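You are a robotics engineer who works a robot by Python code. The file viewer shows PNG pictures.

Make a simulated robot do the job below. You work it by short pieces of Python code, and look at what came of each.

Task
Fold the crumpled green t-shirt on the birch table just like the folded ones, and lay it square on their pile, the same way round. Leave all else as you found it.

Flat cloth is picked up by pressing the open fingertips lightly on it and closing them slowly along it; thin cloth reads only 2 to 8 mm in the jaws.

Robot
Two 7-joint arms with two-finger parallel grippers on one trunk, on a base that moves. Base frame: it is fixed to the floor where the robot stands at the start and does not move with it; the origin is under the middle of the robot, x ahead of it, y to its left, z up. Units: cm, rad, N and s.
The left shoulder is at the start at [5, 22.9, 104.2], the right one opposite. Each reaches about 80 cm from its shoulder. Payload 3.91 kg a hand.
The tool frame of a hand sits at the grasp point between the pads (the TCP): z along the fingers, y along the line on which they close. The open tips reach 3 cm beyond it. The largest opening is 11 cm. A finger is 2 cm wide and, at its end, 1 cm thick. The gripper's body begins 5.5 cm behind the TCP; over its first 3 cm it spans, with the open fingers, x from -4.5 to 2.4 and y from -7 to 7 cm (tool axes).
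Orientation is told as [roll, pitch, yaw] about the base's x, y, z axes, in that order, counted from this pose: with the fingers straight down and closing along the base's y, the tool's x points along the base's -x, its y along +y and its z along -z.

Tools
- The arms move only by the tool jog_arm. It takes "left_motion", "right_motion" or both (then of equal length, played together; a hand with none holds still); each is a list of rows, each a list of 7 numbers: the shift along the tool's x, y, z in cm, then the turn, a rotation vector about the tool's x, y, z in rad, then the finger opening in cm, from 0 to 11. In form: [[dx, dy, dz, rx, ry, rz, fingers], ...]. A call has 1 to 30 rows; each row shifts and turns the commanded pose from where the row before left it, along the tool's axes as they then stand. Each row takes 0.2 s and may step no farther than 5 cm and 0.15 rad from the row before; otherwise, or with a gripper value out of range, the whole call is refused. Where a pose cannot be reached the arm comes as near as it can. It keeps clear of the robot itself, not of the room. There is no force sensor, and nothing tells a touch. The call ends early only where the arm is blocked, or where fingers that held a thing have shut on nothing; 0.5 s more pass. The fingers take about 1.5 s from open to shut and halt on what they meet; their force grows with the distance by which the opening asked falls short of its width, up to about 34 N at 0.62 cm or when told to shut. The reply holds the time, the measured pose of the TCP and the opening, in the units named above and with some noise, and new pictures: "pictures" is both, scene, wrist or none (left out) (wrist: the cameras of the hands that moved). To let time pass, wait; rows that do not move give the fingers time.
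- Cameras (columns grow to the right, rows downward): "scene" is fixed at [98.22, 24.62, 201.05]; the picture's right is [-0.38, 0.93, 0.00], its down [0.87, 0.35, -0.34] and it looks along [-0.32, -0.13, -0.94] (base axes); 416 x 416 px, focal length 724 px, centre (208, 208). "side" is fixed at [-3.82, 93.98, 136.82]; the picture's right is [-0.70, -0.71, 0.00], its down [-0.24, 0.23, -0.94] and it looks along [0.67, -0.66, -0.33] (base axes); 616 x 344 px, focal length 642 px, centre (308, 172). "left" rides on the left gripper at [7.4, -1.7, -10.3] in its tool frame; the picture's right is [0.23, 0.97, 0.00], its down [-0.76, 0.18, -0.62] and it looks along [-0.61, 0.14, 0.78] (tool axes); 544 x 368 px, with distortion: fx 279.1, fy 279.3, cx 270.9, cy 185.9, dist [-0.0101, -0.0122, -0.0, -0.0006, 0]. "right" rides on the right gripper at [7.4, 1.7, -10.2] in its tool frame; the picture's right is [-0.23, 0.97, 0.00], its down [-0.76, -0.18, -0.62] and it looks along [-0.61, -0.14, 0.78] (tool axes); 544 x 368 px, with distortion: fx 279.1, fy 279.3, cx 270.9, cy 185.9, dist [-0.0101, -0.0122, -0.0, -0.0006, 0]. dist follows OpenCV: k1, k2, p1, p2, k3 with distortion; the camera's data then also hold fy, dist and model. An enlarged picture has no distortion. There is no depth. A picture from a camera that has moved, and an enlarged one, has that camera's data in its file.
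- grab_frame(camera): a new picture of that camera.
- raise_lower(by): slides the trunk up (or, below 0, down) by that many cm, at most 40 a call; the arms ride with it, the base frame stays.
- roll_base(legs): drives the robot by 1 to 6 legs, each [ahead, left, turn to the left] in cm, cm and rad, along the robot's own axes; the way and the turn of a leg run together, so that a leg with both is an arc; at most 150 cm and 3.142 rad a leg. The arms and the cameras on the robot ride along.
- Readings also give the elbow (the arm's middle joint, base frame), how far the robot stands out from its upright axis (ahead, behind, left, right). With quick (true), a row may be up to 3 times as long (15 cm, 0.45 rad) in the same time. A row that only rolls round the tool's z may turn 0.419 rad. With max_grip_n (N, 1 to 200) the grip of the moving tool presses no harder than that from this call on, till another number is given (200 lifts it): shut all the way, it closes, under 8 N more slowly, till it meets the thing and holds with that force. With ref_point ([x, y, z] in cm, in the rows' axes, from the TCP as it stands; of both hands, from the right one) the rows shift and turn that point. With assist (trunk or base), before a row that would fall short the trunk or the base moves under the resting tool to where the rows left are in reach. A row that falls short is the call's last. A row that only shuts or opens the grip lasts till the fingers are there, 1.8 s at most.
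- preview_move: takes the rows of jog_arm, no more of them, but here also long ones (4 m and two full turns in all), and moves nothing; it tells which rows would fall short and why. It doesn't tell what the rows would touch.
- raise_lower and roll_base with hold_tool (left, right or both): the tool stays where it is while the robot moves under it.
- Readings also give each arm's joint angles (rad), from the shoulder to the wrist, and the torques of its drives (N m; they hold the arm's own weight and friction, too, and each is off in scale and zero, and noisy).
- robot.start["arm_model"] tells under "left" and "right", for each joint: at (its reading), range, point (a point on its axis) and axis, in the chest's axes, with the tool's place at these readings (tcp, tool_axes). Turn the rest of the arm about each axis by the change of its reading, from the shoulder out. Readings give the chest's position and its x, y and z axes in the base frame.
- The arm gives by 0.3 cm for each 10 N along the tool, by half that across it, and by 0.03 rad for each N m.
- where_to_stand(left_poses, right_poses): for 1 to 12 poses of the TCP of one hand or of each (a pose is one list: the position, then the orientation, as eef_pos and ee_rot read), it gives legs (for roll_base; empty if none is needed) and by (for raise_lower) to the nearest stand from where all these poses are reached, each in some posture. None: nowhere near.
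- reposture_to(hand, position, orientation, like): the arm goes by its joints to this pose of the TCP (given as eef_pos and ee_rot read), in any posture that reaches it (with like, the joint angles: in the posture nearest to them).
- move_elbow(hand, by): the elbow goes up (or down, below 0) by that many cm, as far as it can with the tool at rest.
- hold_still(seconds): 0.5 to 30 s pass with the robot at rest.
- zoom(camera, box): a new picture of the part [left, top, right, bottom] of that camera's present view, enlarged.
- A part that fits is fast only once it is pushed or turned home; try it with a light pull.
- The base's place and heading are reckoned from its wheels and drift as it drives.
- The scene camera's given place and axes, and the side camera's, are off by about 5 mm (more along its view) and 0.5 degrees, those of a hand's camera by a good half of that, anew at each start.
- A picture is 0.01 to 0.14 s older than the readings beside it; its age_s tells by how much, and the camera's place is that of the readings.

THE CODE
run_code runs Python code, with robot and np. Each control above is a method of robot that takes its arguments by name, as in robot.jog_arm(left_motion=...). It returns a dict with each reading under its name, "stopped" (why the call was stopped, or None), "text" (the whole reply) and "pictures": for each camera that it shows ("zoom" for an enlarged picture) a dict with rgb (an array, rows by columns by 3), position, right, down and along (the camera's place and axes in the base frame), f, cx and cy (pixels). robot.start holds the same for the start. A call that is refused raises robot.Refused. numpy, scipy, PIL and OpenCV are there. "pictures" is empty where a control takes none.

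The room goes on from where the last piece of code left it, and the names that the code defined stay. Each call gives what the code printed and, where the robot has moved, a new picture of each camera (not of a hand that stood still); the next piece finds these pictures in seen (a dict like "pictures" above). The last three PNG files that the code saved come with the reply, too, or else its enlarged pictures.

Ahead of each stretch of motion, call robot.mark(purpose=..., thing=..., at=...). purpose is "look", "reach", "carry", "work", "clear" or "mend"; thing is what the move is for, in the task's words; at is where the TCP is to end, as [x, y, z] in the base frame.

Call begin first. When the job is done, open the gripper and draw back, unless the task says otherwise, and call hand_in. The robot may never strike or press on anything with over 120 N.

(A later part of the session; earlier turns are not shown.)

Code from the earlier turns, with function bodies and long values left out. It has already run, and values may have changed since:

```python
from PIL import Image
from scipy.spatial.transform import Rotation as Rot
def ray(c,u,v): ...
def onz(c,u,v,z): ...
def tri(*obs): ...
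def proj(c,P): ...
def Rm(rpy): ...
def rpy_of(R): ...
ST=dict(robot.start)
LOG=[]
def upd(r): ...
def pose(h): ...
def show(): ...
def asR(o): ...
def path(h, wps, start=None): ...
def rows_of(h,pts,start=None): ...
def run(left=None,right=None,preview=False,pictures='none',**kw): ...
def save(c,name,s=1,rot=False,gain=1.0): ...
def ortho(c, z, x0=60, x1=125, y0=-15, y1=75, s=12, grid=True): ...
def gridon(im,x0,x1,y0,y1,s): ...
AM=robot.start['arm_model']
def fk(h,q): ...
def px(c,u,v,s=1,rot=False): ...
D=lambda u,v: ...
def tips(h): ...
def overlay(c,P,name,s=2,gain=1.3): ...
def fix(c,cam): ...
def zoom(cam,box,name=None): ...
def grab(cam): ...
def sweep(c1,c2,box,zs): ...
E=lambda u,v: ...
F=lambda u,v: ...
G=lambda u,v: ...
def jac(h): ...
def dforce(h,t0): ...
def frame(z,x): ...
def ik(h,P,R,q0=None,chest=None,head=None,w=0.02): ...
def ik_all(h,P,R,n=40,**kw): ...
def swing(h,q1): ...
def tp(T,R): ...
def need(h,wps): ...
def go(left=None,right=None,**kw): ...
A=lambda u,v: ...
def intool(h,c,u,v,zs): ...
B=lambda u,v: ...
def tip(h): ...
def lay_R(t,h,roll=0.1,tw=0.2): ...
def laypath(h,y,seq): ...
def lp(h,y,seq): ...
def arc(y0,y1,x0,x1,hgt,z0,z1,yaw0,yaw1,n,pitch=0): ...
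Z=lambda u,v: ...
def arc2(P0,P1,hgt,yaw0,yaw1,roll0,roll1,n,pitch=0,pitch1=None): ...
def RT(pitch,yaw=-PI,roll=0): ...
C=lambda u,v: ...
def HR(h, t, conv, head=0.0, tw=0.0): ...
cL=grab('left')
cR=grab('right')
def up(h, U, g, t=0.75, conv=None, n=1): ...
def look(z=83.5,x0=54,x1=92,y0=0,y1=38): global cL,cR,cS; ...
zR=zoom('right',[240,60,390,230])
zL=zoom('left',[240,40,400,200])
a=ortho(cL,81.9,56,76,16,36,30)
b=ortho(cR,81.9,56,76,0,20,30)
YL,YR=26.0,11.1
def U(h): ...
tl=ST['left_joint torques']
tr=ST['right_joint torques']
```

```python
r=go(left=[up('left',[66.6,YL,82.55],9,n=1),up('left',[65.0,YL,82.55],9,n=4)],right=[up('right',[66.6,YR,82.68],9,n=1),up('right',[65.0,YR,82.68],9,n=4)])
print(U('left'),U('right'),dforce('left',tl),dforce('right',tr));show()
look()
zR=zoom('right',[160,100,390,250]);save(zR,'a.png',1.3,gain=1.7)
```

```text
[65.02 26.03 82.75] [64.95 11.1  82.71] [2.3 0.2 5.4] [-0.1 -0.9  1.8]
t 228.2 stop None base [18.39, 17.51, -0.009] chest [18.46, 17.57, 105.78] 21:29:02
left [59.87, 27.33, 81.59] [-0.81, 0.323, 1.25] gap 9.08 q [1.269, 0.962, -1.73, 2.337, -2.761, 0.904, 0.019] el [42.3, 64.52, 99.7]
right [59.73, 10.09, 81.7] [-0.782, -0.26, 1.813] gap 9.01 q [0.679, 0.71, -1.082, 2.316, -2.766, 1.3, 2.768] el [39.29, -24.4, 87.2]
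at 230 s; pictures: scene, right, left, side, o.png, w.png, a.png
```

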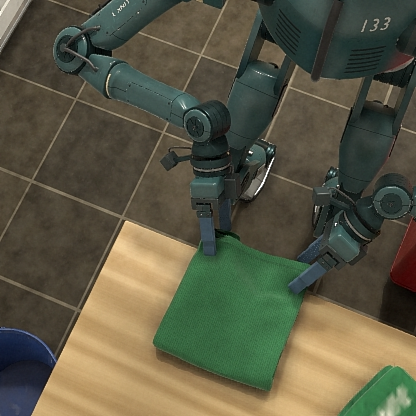

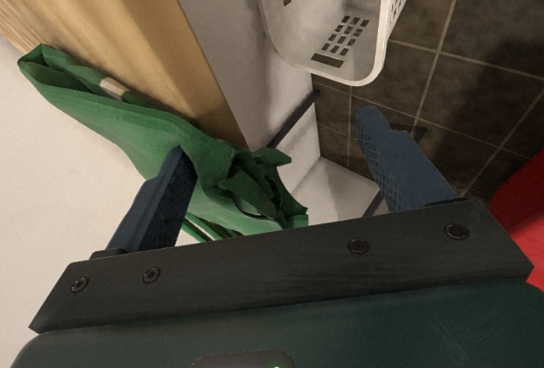

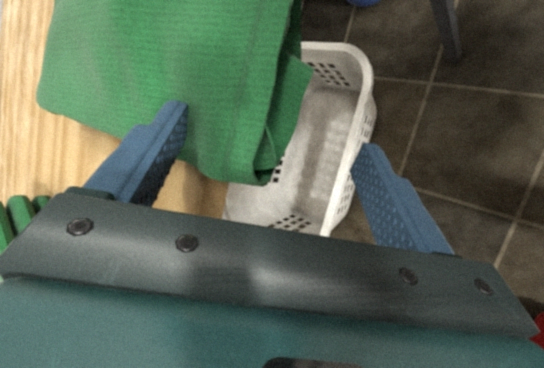

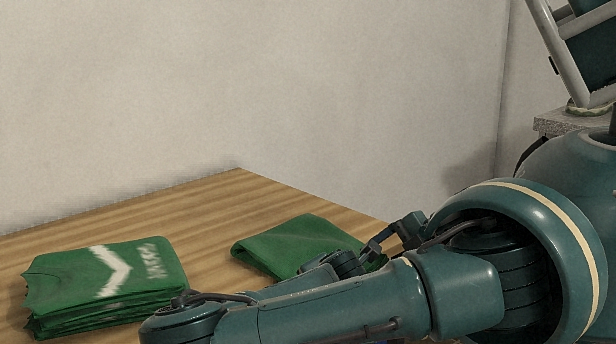

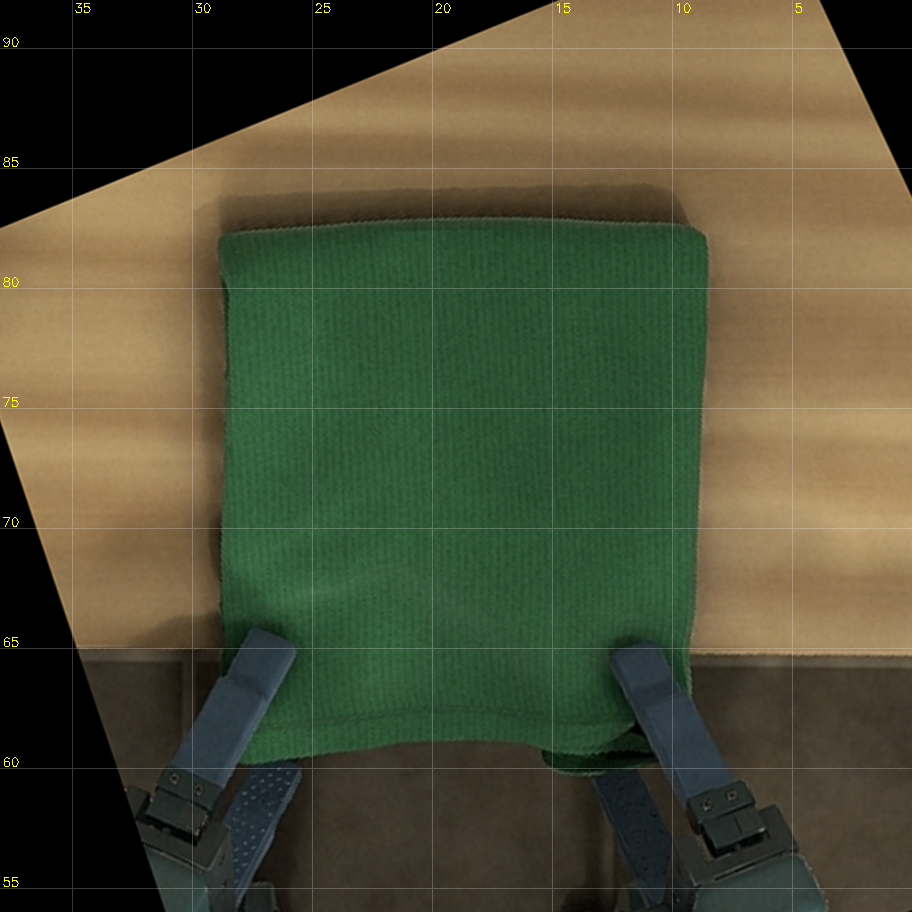

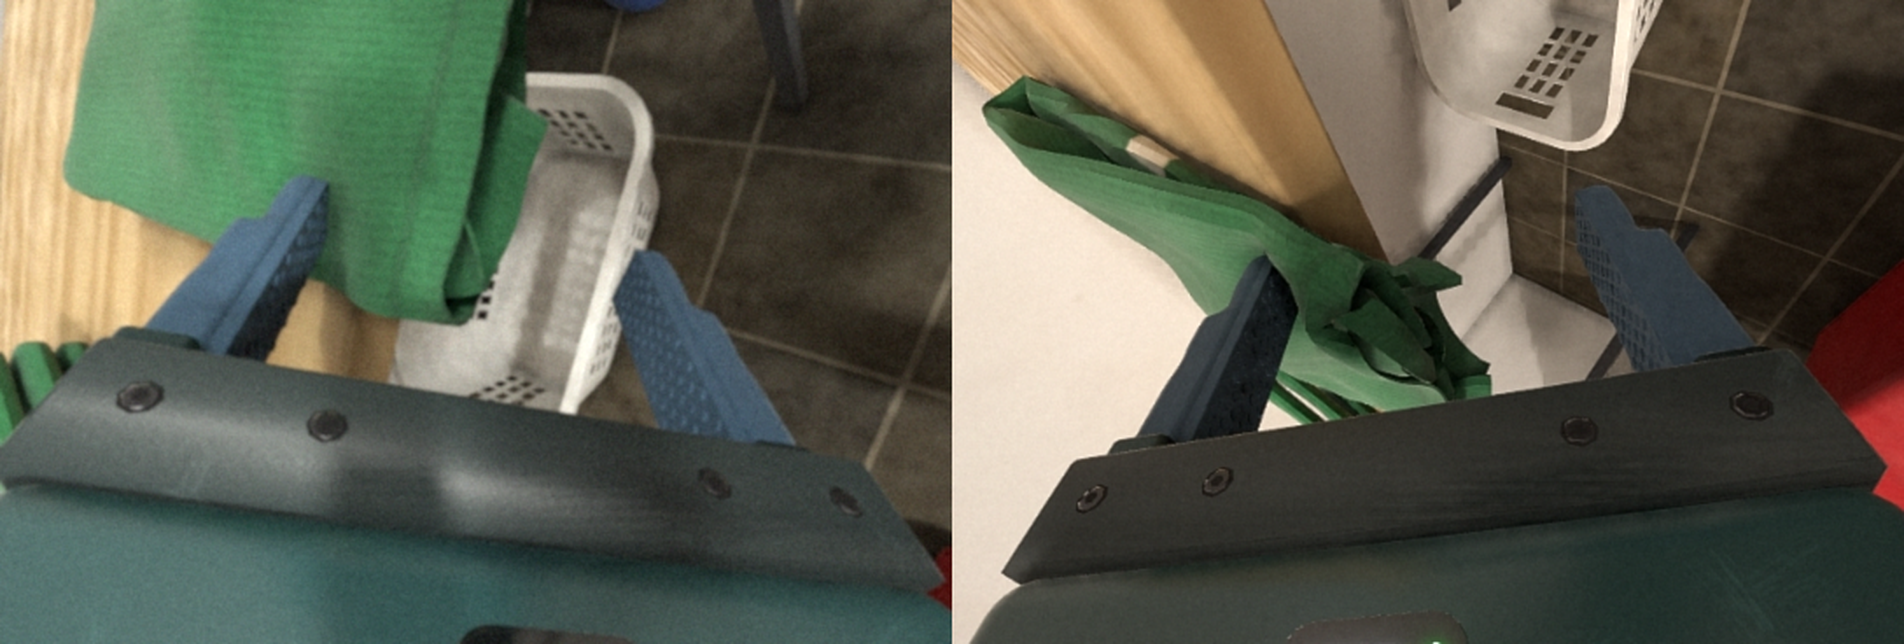

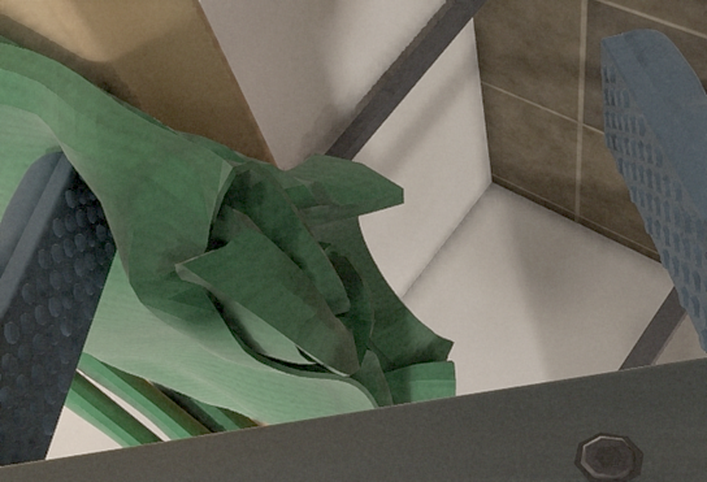

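```python
def ony(c,u,v,y):
    o,d=ray(c,u,v);return (o+d*(y-o[1])/d[1]).round(1)
s=1.3
print(zR['rgb'].shape,cR['position'],cL['position'])
for nm,(u,v) in dict(tip=(402,197),top=(330,155),sh=(283,170),hem=(232,165),loop=(178,265),ltip=(452,345)).items():
    print(nm,[ony(zR,u/s,v/s,y) for y in ((9,10.5,12,13) if nm!='ltip' else (21,23))])
zL=zoom('left',[200,20,360,200]);save(zL,'a.png',1.4,gain=1.4)
overlay(cR,np.array([[64.3,y,z] for y in np.arange(0,12,1.) for z in (81.9,79.4)]),'b.png',2,1.5)
```

```text
(371, 544, 3) [53.6  -0.32 85.73] [52.57 25.13 91.85]
tip [array([58.8,  9. , 81.2]), array([59.6, 10.5, 80.5]), array([60.4, 12. , 79.7]), array([61. , 13. , 79.3])]
top [array([60.1,  9. , 81.1]), array([61.2, 10.5, 80.4]), array([62.2, 12. , 79.6]), array([62.9, 13. , 79.1])]
sh [array([60.6,  9. , 81.7]), array([61.7, 10.5, 81. ]), array([62.8, 12. , 80.4]), array([63.5, 13. , 79.9])]
hem [array([61.3,  9. , 82. ]), array([62.6, 10.5, 81.4]), array([63.8, 12. , 80.8]), array([64.6, 13. , 80.4])]
loop [array([60.8,  9. , 83.7]), array([62. , 10.5, 83.3]), array([63.2, 12. , 83. ]), array([63.9, 13. , 82.8])]
ltip [array([61.3, 21. , 78.7]), array([62., 23., 78.])]
at 233 s; pictures: a.png, b.png
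```

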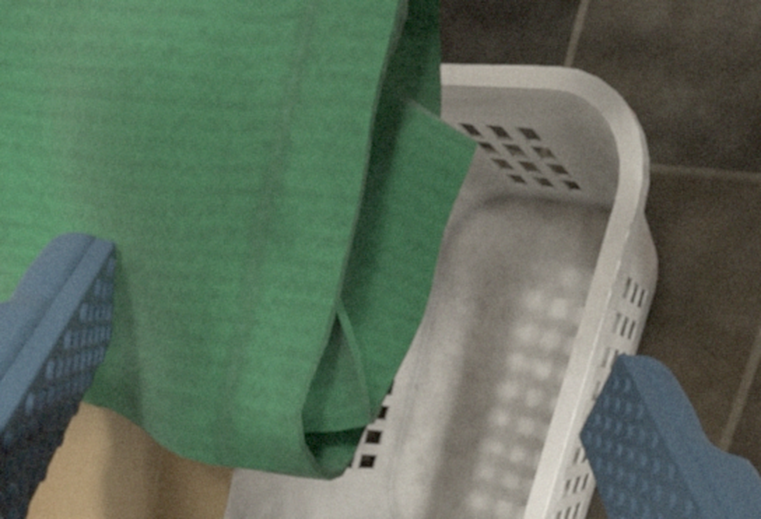

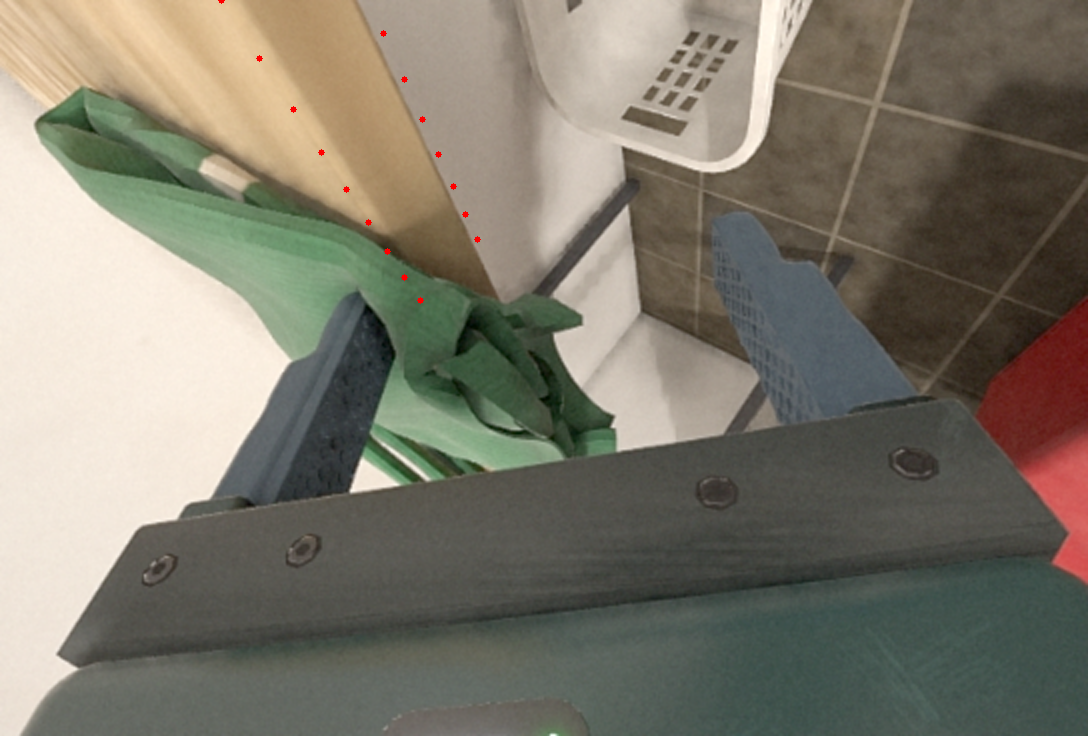

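```python
robot.mark(purpose='reach',thing='green t-shirt, all layers of the open end',at=[62.3,27.3,85.3])
def W(h,Y): return [up(h,[65.8,Y,84.4],9.4,n=2),up(h,[69.0,Y,84.5],9.2,n=2),up(h,[65.7,Y,84.3],3.3,n=7),up(h,[64.7,Y,83.75],1.3,n=2),up(h,[64.25,Y,83.35],0,n=2),up(h,[64.25,Y,83.35],0,n=2)]
r=go(left=W('left',YL),right=W('right',YR));show()
print(U('left'),U('right'))
look()
zR=zoom('right',[180,60,380,240]);save(zR,'a.png',1.4,gain=1.7)
```

```text
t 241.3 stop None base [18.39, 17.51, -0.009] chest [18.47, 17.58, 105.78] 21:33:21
left [62.41, 27.27, 85.15] [-0.801, 0.325, 1.255] gap 0.91 q [1.405, 0.949, -1.707, 2.297, -2.557, 0.894, -0.056] el [43.28, 64.3, 102.3]
right [62.41, 10.05, 85.37] [-0.78, -0.253, 1.82] gap 0.76 q [0.789, 0.679, -1.019, 2.271, -2.62, 1.349, 2.71] el [41.71, -23.69, 88.81]
[64.58 25.97 83.48] [64.6  11.09 83.56]
at 241 s; pictures: scene, right, left, side, o.png, w.png, a.png
```

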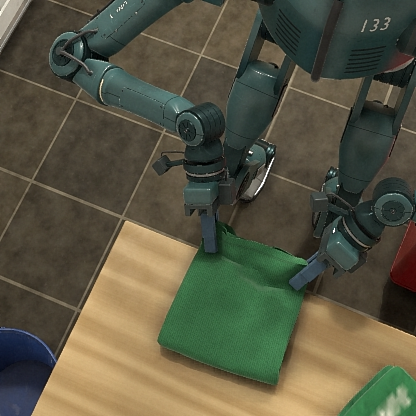

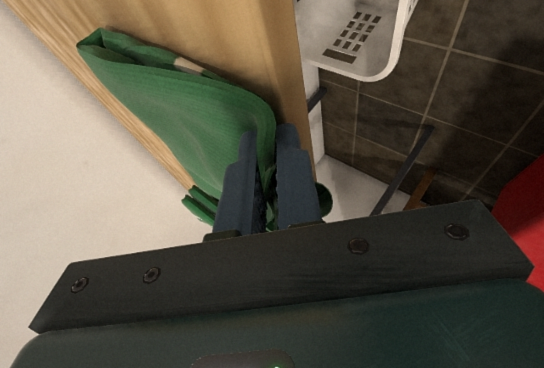

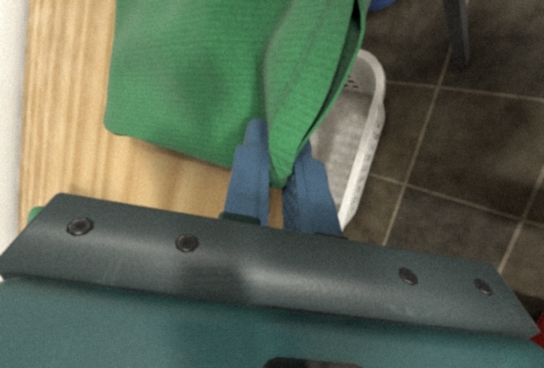

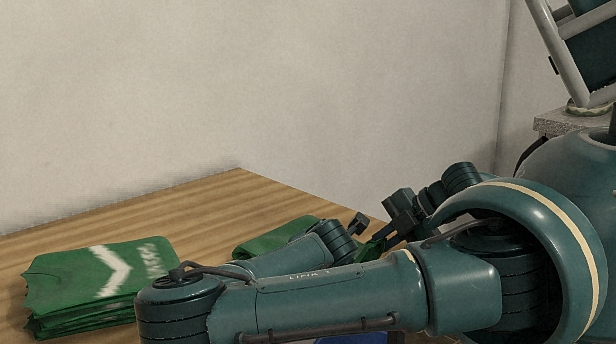

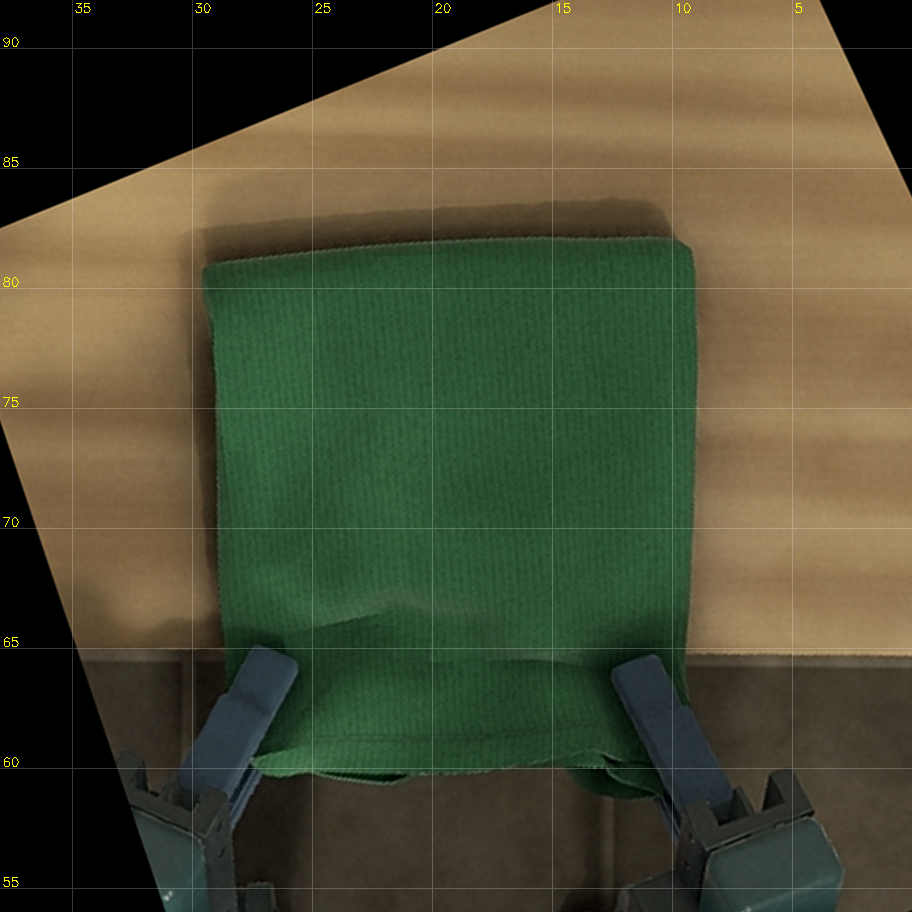

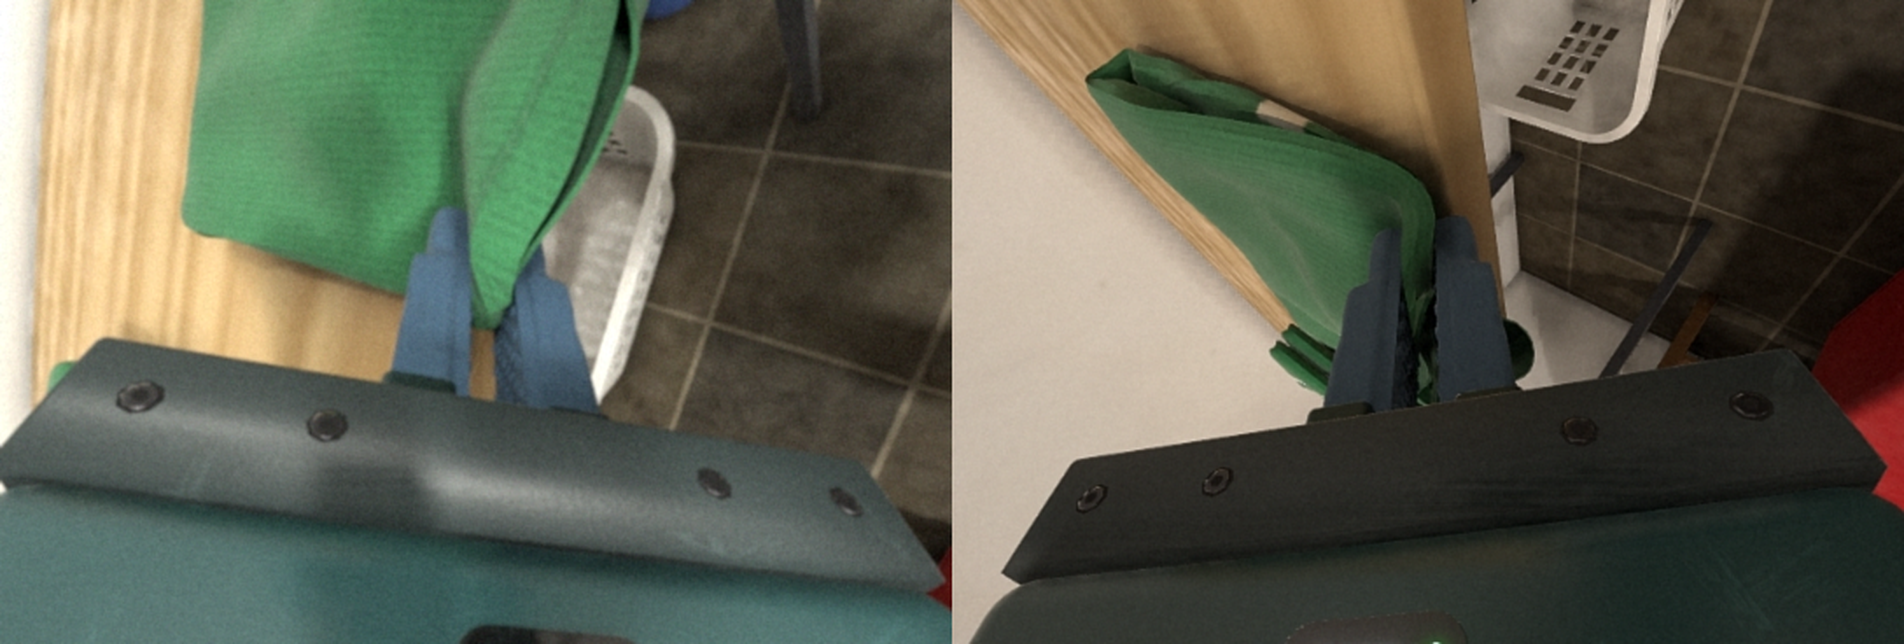

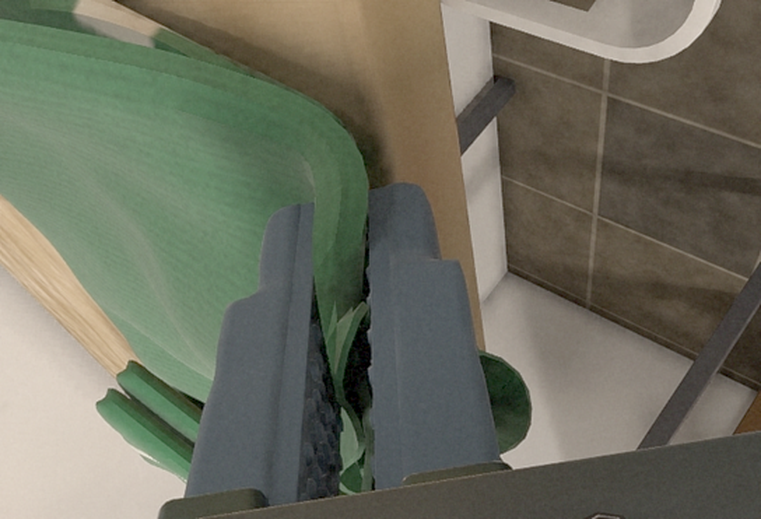

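```python
print([k for k in ST.keys()]);print({k:ST[k] for k in ST if 'stand' in k or 'out' in k})
c=zoom('scene',[176,20,416,300]);save(c,'a.png',1.8,gain=1.6)
Image.fromarray(np.array(ortho(c,6,-10,60,-10,70,11))).point(lambda v:int(255*(v/255)**.6)).save('b.png')
cSf=c
```

```text
['stopped', 'text', 'time', 'left_eef_pos', 'left_ee_rot', 'left_finger_gap', 'left_joint angles', 'left_joint torques', 'left_elbow', 'right_eef_pos', 'right_ee_rot', 'right_finger_gap', 'right_joint angles', 'right_joint torques', 'right_elbow', 'trunk travel left (down, up)', 'robot x, y, heading', 'stands out', 'chest position', 'chest axes', 'pictures', 'arm_model', "right joints allow a turn about the tool's z of", "left joints allow a turn about the tool's z of", 'stopped in leg 1']
{'stands out': [47.0, 30.0, 53.0, 48.0], "right joints allow a turn about the tool's z of": [0.873, -6.283], "left joints allow a turn about the tool's z of": [3.665, -4.363]}
at 241 s; pictures: a.png, b.png
```

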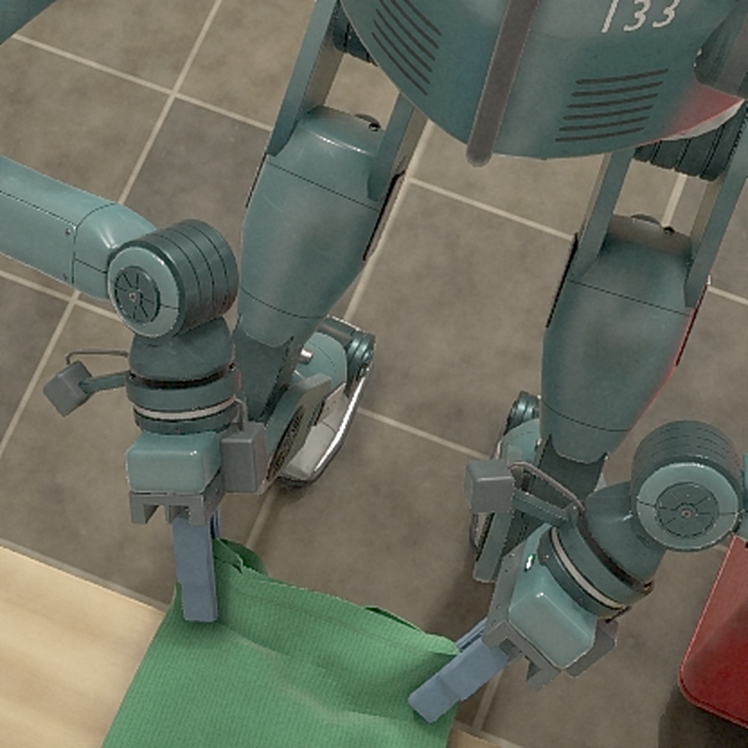

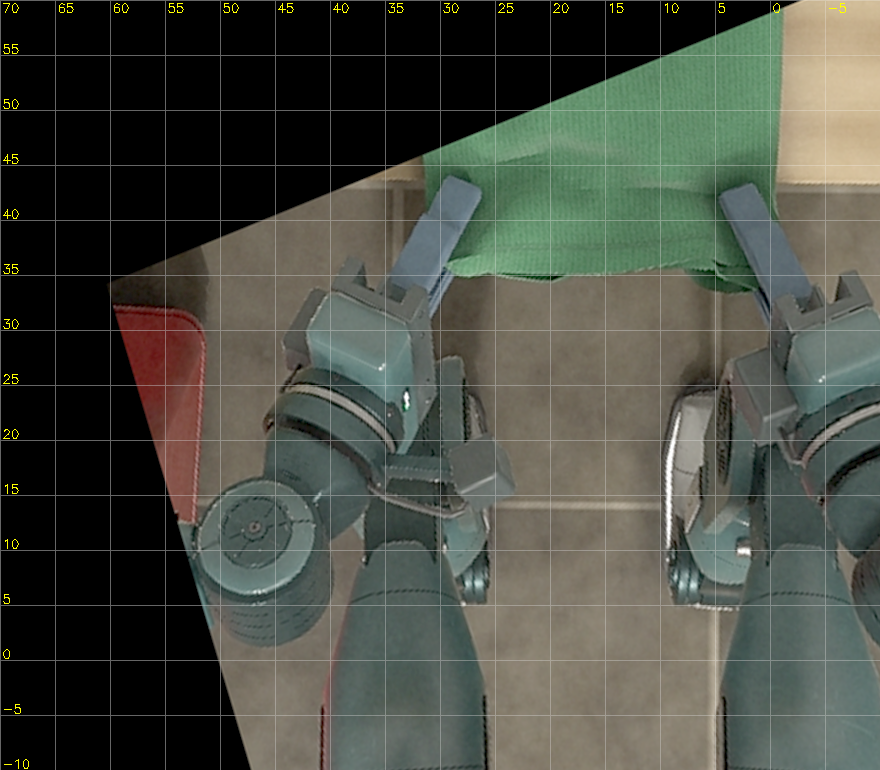

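```python
print(ST['stopped in leg 1']);print([l['text'][:400] for l in LOG if l.get('stopped')][-2:])
TH=1.215;u_=np.array([np.cos(TH),np.sin(TH),0]);v_=np.array([-np.sin(TH),np.cos(TH),0]);F=np.array([79.75,42.65,0])
def lay(h,s,z,t,conv,F=F,TH=TH):
    u=np.array([np.cos(TH),np.sin(TH),0]);v=np.array([-np.sin(TH),np.cos(TH),0])
    R=HR(h,t,conv,head=TH);P=F+u*s+v*(7.45 if h=='left' else -7.45)+[0,0,z]
    return tp(P,R),R
rg={h:np.array(AM[h]['range']) for h in('left','right')}
def test(bx,by,hd,cz,tf,cl=.45,cr=.35,verbose=False):
    worst={};
    for h,cv in(('left',cl),('right',cr)):
        q=np.array(ST[h+'_joint angles']);w=0
        # via a front pose
        Rz=Rot.from_euler('z',hd).as_matrix();R=HR(h,0,cv,head=hd)
        q=ik(h,np.array([bx,by,0])+Rz@[52,8 if h=='left' else -8,0]+[0,0,111],R,q,chest=[bx,by,cz],head=hd)[0]
        for s,z,t in((0,109,0),(1,105,-.1*0),(7,101,tf*.4),(13,95.5,tf*.75),(17.7,89.5,tf),(21,96,tf)):
            P,R=lay(h,s,z,t,cv);q,e,a,el=ik(h,P,R,q,chest=[bx,by,cz],head=hd);w=max(w,e+a*10)
            if verbose: print(h,s,z,t,q,e,a,el)
        worst[h]=(round(w,1),q[3],q[5])
    return worst
import itertools
for (bx,by,hd) in((41,31,.6),(42,33,.5),(42,30,.8),(42,32,.25),(38,30,.5)):
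  for cz in(106,112,118):
    print(bx,by,hd,cz,[(tf,test(bx,by,hd,cz,tf)) for tf in(-.3,-.55)])
```

```text
the robot was blocked (the scanner: something stands in the base's way); the commanded pose is now the measured one
['time: 186.4\nleft_eef_pos: [104.17, 28.42, 98.61]\nleft_ee_rot: [0.007, 0.274, 1.573]\nleft_finger_gap: 4.52\nleft_joint angles: [1.627, 0.325, -1.581, 0.906, -1.302, 1.463, -0.986]\nleft_joint torques: [17.95, -0.11, 5.62, -0.19, 0.3, -0.25, 0.0]\nleft_elbow: [78.31, 48.61, 115.69]\nright_eef_pos: [104.18, 11.29, 98.51]\nright_ee_rot: [0.003, -0.155, 1.571]\nright_finger_gap: 4.48\nright_joint angles: [1.7']
41 31 0.6 106 [(-0.3, {'left': (0, np.float64(1.52), np.float64(1.45)), 'right': (4.1, np.float64(0.13), np.float64(1.94))}), (-0.55, {'left': (0, np.float64(1.36), np.float64(1.52)), 'right': (7.6, np.float64(0.13), np.float64(1.96))})]
41 31 0.6 112 [(-0.3, {'left': (0, np.float64(1.56), np.float64(1.36)), 'right': (3.6, np.float64(0.13), np.float64(1.88))}), (-0.55, {'left': (0, np.float64(1.39), np.float64(1.44)), 'right': (7.1, np.float64(0.13), np.float64(1.91))})]
41 31 0.6 118 [(-0.3, {'left': (0, np.float64(1.56), np.float64(1.29)), 'right': (3.5, np.float64(0.13), np.float64(1.8))}), (-0.55, {'left': (0, np.float64(1.37), np.float64(1.39)), 'right': (6.9, np.float64(0.13), np.float64(1.85))})]
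42 33 0.5 106 [(-0.3, {'left': (0, np.float64(1.72), np.float64(1.41)), 'right': (4.3, np.float64(0.13), np.float64(1.93))}), (-0.55, {'left': (0, np.float64(1.58), np.float64(1.44)), 'right': (7.7, np.float64(0.13), np.float64(1.96))})]
42 33 0.5 112 [(-0.3, {'left': (0, np.float64(1.76), np.float64(1.31)), 'right': (3.8, np.float64(0.13), np.float64(1.87))}), (-0.55, {'left': (0, np.float64(1.6), np.float64(1.37)), 'right': (7.2, np.float64(0.13), np.float64(1.9))})]
42 33 0.5 118 [(-0.3, {'left': (0, np.float64(1.76), np.float64(1.24)), 'right': (3.6, np.float64(0.13), np.float64(1.79))}), (-0.55, {'left': (0, np.float64(1.59), np.float64(1.31)), 'right': (7.1, np.float64(0.13), np.float64(1.84))})]
42 30 0.8 106 [(-0.3, {'left': (0, np.float64(1.29), np.float64(1.48)), 'right': (0.7, np.float64(0.24), np.float64(1.98))}), (-0.55, {'left': (0, np.float64(1.09), np.float64(1.58)), 'right': (4.2, np.float64(0.33), np.float64(1.98))})]
42 30 0.8 112 [(-0.3, {'left': (0, np.float64(1.33), np.float64(1.4)), 'right': (0.2, np.float64(0.16), np.float64(1.98))}), (-0.55, {'left': (0, np.float64(1.12), np.float64(1.52)), 'right': (3.6, np.float64(0.21), np.float64(1.98))})]
42 30 0.8 118 [(-0.3, {'left': (0, np.float64(1.33), np.float64(1.33)), 'right': (0.2, np.float64(0.14), np.float64(1.94))}), (-0.55, {'left': (0, np.float64(1.1), np.float64(1.46)), 'right': (3.6, np.float64(0.13), np.float64(1.98))})]
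42 32 0.25 106 [(-0.3, {'left': (0, np.float64(1.93), np.float64(1.36)), 'right': (9.0, np.float64(0.29), np.float64(1.68))}), (-0.55, {'left': (0, np.float64(1.8), np.float64(1.35)), 'right': (12.6, np.float64(0.32), np.float64(1.74))})]
42 32 0.25 112 [(-0.3, {'left': (0, np.float64(1.97), np.float64(1.23)), 'right': (8.5, np.float64(0.31), np.float64(1.62))}), (-0.55, {'left': (0, np.float64(1.83), np.float64(1.24)), 'right': (12.1, np.float64(0.33), np.float64(1.68))})]
42 32 0.25 118 [(-0.3, {'left': (0, np.float64(1.97), np.float64(1.11)), 'right': (8.4, np.float64(0.31), np.float64(1.54))}), (-0.55, {'left': (0, np.float64(1.81), np.float64(1.14)), 'right': (12.0, np.float64(0.34), np.float64(1.61))})]
38 30 0.5 106 [(-0.3, {'left': (0, np.float64(1.48), np.float64(1.47)), 'right': (7.8, np.float64(0.13), np.float64(1.76))}), (-0.55, {'left': (0, np.float64(1.32), np.float64(1.54)), 'right': (11.3, np.float64(0.13), np.float64(1.8))})]
38 30 0.5 112 [(-0.3, {'left': (0, np.float64(1.52), np.float64(1.37)), 'right': (7.3, np.float64(0.13), np.float64(1.72))}), (-0.55, {'left': (0, np.float64(1.34), np.float64(1.45)), 'right': (10.8, np.float64(0.13), np.float64(1.77))})]
38 30 0.5 118 [(-0.3, {'left': (0, np.float64(1.52), np.float64(1.29)), 'right': (7.2, np.float64(0.13), np.float64(1.64))}), (-0.55, {'left': (0, np.float64(1.33), np.float64(1.39)), 'right': (10.6, np.float64(0.13), np.float64(1.7))})]
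at 241 s; pictures: none, as the robot has not moved
```

```python
for (bx,by,hd) in((41,31,.9),(41,31,1.0),(41,32,1.1),(41,33,1.2),(39,31,1.05)):
  for cz in(112,118):
    print(bx,by,hd,cz,[(tf,{k:(float(v[0]),float(v[1]),float(v[2])) for k,v in test(bx,by,hd,cz,tf,cr=.3).items()}) for tf in(-.35,-.6)])
print(ST['trunk travel left (down, up)'])
save(robot.start['pictures']['scene'],'a.png',2,gain=1.4);save(robot.start['pictures']['side'],'b.png',2,gain=1.4)
Image.fromarray(np.hstack([robot.start['pictures']['left']['rgb'],robot.start['pictures']['right']['rgb']])).save('c.png')
```

```text
41 31 0.9 112 [(-0.35, {'left': (0.0, 1.12, 1.43), 'right': (0.0, 0.57, 1.98)}), (-0.6, {'left': (0.0, 0.86, 1.56), 'right': (2.6, 0.37, 1.98)})]
41 31 0.9 118 [(-0.35, {'left': (0.0, 1.12, 1.37), 'right': (0.0, 0.58, 1.98)}), (-0.6, {'left': (0.0, 0.83, 1.51), 'right': (2.2, 0.2, 1.98)})]
41 31 1.0 112 [(-0.35, {'left': (0.0, 0.95, 1.45), 'right': (0.0, 0.83, 1.98)}), (-0.6, {'left': (0.0, 0.61, 1.61), 'right': (1.2, 0.49, 1.98)})]
41 31 1.0 118 [(-0.35, {'left': (0.0, 0.95, 1.39), 'right': (0.0, 0.84, 1.98)}), (-0.6, {'left': (0.0, 0.57, 1.56), 'right': (0.8, 0.32, 1.98)})]
41 32 1.1 112 [(-0.35, {'left': (0.0, 0.79, 1.46), 'right': (0.0, 1.06, 1.98)}), (-0.6, {'left': (0.3, 0.36, 1.57), 'right': (0.0, 0.69, 1.98)})]
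41 32 1.1 118 [(-0.35, {'left': (0.0, 0.79, 1.4), 'right': (0.0, 1.06, 1.93)}), (-0.6, {'left': (0.5, 0.36, 1.5), 'right': (0.0, 0.66, 1.98)})]
41 33 1.2 112 [(-0.35, {'left': (0.3, 0.66, 1.36), 'right': (0.0, 1.23, 1.98)}), (-0.6, {'left': (2.2, 0.55, 1.43), 'right': (0.0, 0.95, 1.98)})]
41 33 1.2 118 [(-0.35, {'left': (0.3, 0.65, 1.3), 'right': (0.0, 1.24, 1.85)}), (-0.6, {'left': (2.4, 0.54, 1.37), 'right': (0.0, 0.93, 1.98)})]
39 31 1.05 112 [(-0.35, {'left': (0.0, 0.67, 1.48), 'right': (0.0, 0.79, 1.91)}), (-0.6, {'left': (0.9, 0.28, 1.57), 'right': (1.5, 0.49, 1.98)})]
39 31 1.05 118 [(-0.35, {'left': (0.0, 0.66, 1.41), 'right': (0.0, 0.8, 1.98)}), (-0.6, {'left': (1.1, 0.27, 1.49), 'right': (1.0, 0.32, 1.98)})]
[-27.8, 22.5]
at 241 s; pictures: a.png, b.png, c.png
```

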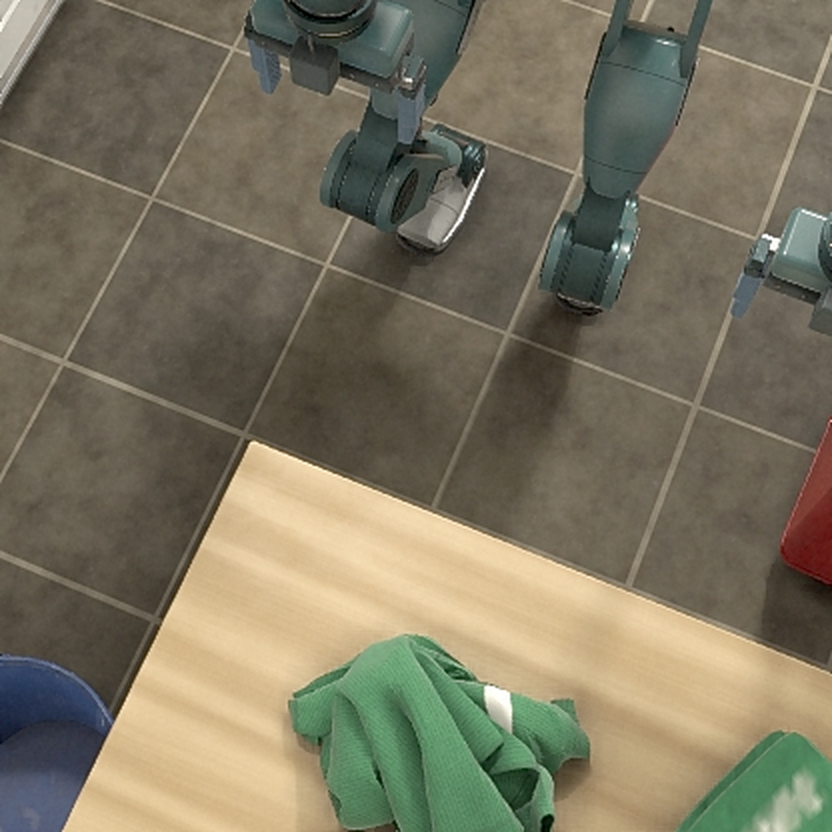

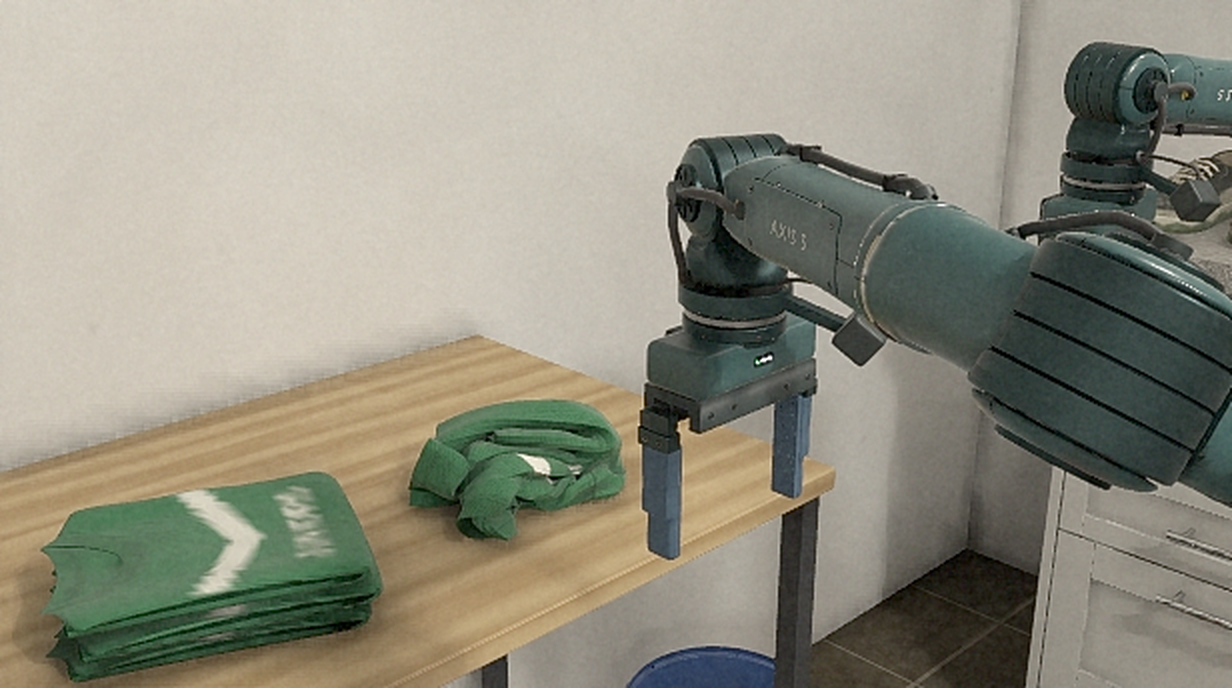

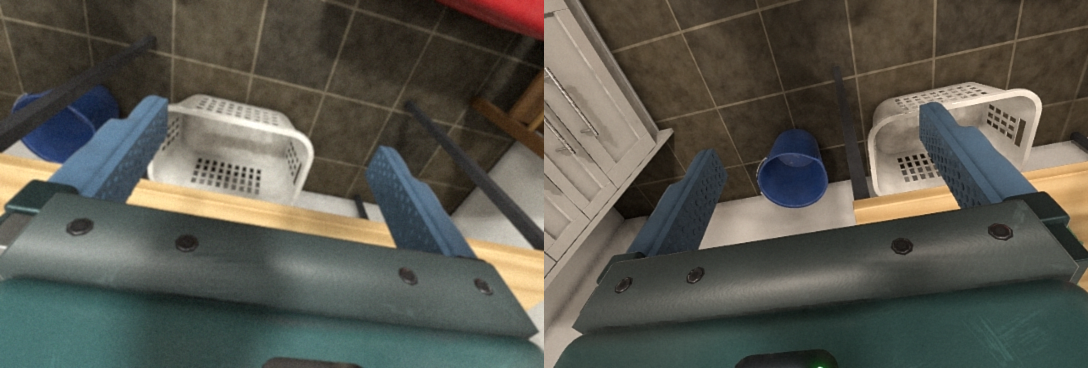

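```python
cR=grab('right');c0=robot.start['pictures']['left'];cs=grab('scene')
ims=[]
for z in(0,20):
    ims.append(np.hstack([np.array(ortho(c,z,10,70,35,95,8)) for c in(cs,cR,c0)]))
Image.fromarray((255*(np.vstack(ims)/255.)**.6).astype(np.uint8)).save('a.png')
z=zoom('right',[384,100,544,280]);save(z,'b.png',1.2,gain=1.8)
```

```text
at 241 s; pictures: a.png, b.png
```

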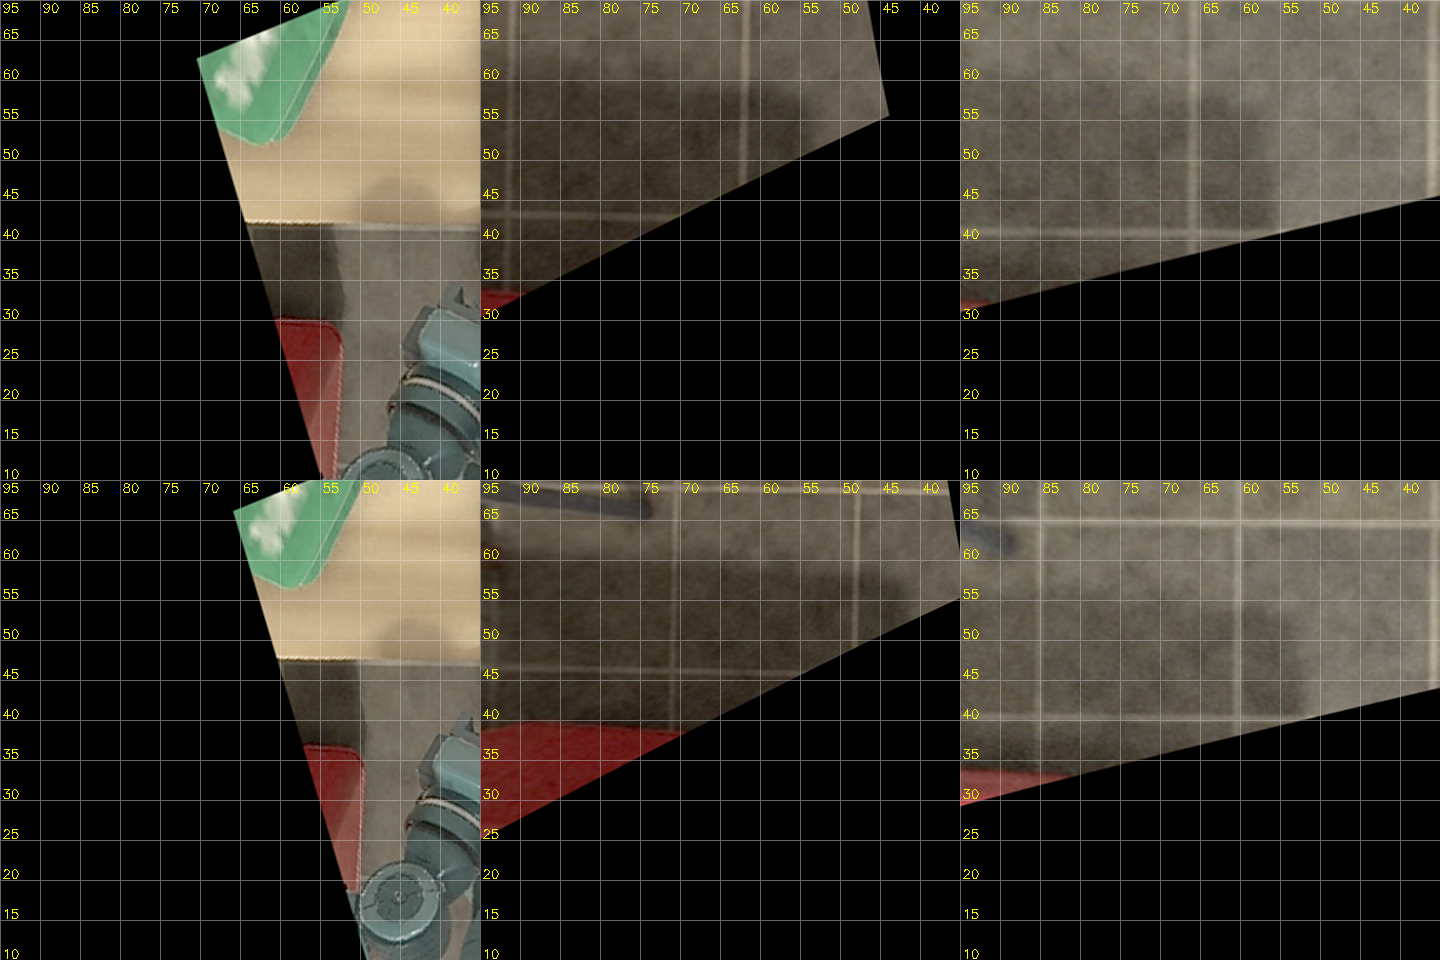

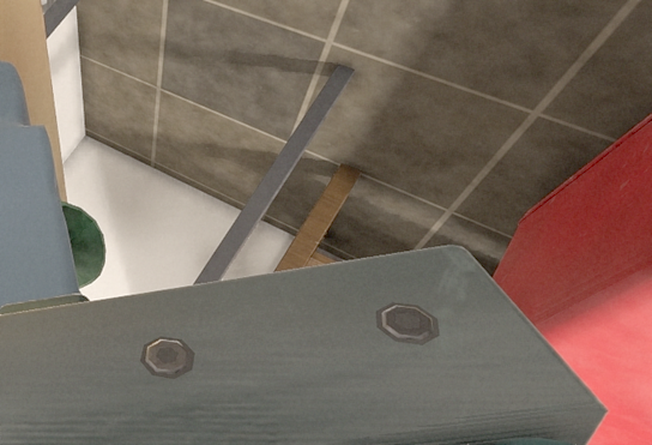

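```python
for (bx,by,hd) in((40,28,.9),(40,28,1.0),(40,28,1.08),(40.5,29.5,.95),(40.5,29.5,1.02)):
  for cz in(114,):
   for cl,cr in((.45,.35),(.52,.2)):
    print(bx,by,hd,cz,cl,cr,[(tf,{k[0]:(float(v[0]),float(v[1]),float(v[2])) for k,v in test(bx,by,hd,cz,tf,cl=cl,cr=cr).items()}) for tf in(-.35,-.55)])
test(40,28.5,1.0,114,-.4,.5,.22,True)
```

```text
40 28 0.9 114 0.45 0.35 [(-0.35, {'l': (0.0, 0.95, 1.44), 'r': (1.2, 0.13, 1.98)}), (-0.55, {'l': (0.0, 0.67, 1.58), 'r': (3.9, 0.14, 1.98)})]
40 28 0.9 114 0.52 0.2 [(-0.35, {'l': (0.0, 1.03, 1.39), 'r': (0.6, 0.13, 1.98)}), (-0.55, {'l': (0.0, 0.79, 1.51), 'r': (3.5, 0.13, 1.98)})]
40 28 1.0 114 0.45 0.35 [(-0.35, {'l': (0.0, 0.73, 1.47), 'r': (0.0, 0.42, 1.98)}), (-0.55, {'l': (0.0, 0.15, 1.65), 'r': (2.3, 0.26, 1.98)})]
40 28 1.0 114 0.52 0.2 [(-0.35, {'l': (0.0, 0.84, 1.41), 'r': (0.0, 0.57, 1.98)}), (-0.55, {'l': (0.0, 0.5, 1.56), 'r': (1.7, 0.26, 1.98)})]
40 28 1.08 114 0.45 0.35 [(-0.35, {'l': (0.0, 0.48, 1.5), 'r': (0.0, 0.68, 1.98)}), (-0.55, {'l': (1.5, 0.25, 1.54), 'r': (1.2, 0.36, 1.98)})]
40 28 1.08 114 0.52 0.2 [(-0.35, {'l': (0.0, 0.64, 1.43), 'r': (0.0, 0.78, 1.98)}), (-0.55, {'l': (0.6, 0.22, 1.54), 'r': (0.6, 0.37, 1.98)})]
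40.5 29.5 0.95 114 0.45 0.35 [(-0.35, {'l': (0.0, 0.95, 1.43), 'r': (0.0, 0.49, 1.98)}), (-0.55, {'l': (0.0, 0.68, 1.56), 'r': (2.1, 0.28, 1.98)})]
40.5 29.5 0.95 114 0.52 0.2 [(-0.35, {'l': (0.0, 1.03, 1.38), 'r': (0.0, 0.62, 1.98)}), (-0.55, {'l': (0.0, 0.8, 1.5), 'r': (1.5, 0.28, 1.98)})]
40.5 29.5 1.02 114 0.45 0.35 [(-0.35, {'l': (0.0, 0.81, 1.45), 'r': (0.0, 0.7, 1.98)}), (-0.55, {'l': (0.0, 0.43, 1.6), 'r': (1.0, 0.37, 1.98)})]
40.5 29.5 1.02 114 0.52 0.2 [(-0.35, {'l': (0.0, 0.91, 1.39), 'r': (0.0, 0.8, 1.98)}), (-0.55, {'l': (0.0, 0.62, 1.53), 'r': (0.6, 0.38, 1.98)})]
left 0 109 0 [ 1.73 -0.04 -1.24  1.75 -1.58  1.41  0.47] 0.0 0.0 [ 42.  69. 119.]
left 1 105 -0.0 [ 1.66 -0.01 -1.31  1.79 -1.65  1.35  0.46] 0.0 0.0 [ 42.  70. 117.]
left 7 101 -0.16000000000000003 [ 1.51  0.06 -1.31  1.6  -1.57  1.31  0.21] 0.0 0.0 [ 40.  71. 113.]
left 13 95.5 -0.30000000000000004 [ 1.38  0.06 -1.3   1.32 -1.48  1.31 -0.08] 0.0 0.0 [ 40.  71. 109.]
left 17.7 89.5 -0.4 [ 1.29 -0.03 -1.28  0.96 -1.42  1.33 -0.37] 0.0 0.0 [ 42.  69. 106.]
left 21 96 -0.4 [ 1.43 -0.09 -1.22  0.77 -1.36  1.46 -0.44] 0.0 0.0 [ 44.  68. 110.]
right 0 109 0 [ 1.61  1.31 -1.05  1.93 -1.13  1.98  2.13] 0.0 0.0 [ 92.  12. 115.]
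right 1 105 -0.0 [ 1.53  1.34 -1.1   1.96 -1.2   1.87  2.08] 0.0 0.0 [ 92.  12. 115.]
right 7 101 -0.16000000000000003 [ 1.49  1.09 -1.21  1.67 -1.3   1.93  2.04] 0.0 0.0 [ 93.  19. 113.]
right 13 95.5 -0.30000000000000004 [ 1.45  0.83 -1.31  1.29 -1.39  1.95  1.91] 0.0 0.0 [ 92.  27. 112.]
right 17.7 89.5 -0.4 [ 1.42  0.57 -1.39  0.83 -1.48  1.93  1.7 ] 0.0 0.0 [ 89.  35. 110.]
right 21 96 -0.4 [ 1.64  0.37 -1.76  0.46 -1.21  1.98  1.52] 0.0 0.0 [ 86.  40. 116.]
at 241 s; pictures: none, as the robot has not moved
```

```python
robot.mark(purpose='carry',thing='folded green t-shirt',at=[60,26,112])
r=upd(robot.raise_lower(by=11));print(r['stopped']);show()
HW=7.45
def both(C,head,t,cl,cr,n=1,g=(0,0),dz=0.,hw=None,ds=0.):
    hw=HW if hw is None else hw
    u=np.array([np.cos(head),np.sin(head),0]);v=np.array([-np.sin(head),np.cos(head),0]);o=[]
    for h,s,cv,gg in(('left',1,cl,g[0]),('right',-1,cr,g[1])):
        R=HR(h,t,cv,head=head);o.append((tp(np.array(C,float)+s*hw*v-s*ds/2*u+[0,0,-s*dz/2],R),R,gg,n))
    return o
def go2(ws,**kw): return go(left=[w[0] for w in ws],right=[w[1] for w in ws],**kw)
print(tip('left'),tip('right'))
ws=[both([66,18.8,102],0.0,.35,.45,.35,3,dz=.5),both([66,19.5,107],0.25,.08,.45,.33,3,dz=1),both([65.5,20,109.5],0.75,0,.47,.3,4,dz=1)]
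go2(ws,preview=True)
look()
```

```text
None
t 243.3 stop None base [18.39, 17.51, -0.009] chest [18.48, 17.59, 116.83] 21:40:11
left [62.42, 27.29, 96.04] [-0.798, 0.325, 1.255] gap 0.87 q [1.421, 0.946, -1.726, 2.293, -2.557, 0.885, -0.047] el [43.41, 64.22, 113.6]
right [62.36, 10.06, 96.23] [-0.778, -0.253, 1.82] gap 0.76 q [0.789, 0.681, -1.025, 2.271, -2.621, 1.347, 2.714] el [41.71, -23.72, 99.79]
[64.25396827 25.9872284  94.05522129] [64.26860195 11.09767826 94.16107215]
every row is in reach
at 243 s; pictures: scene, right, left, side, o.png, w.png
```

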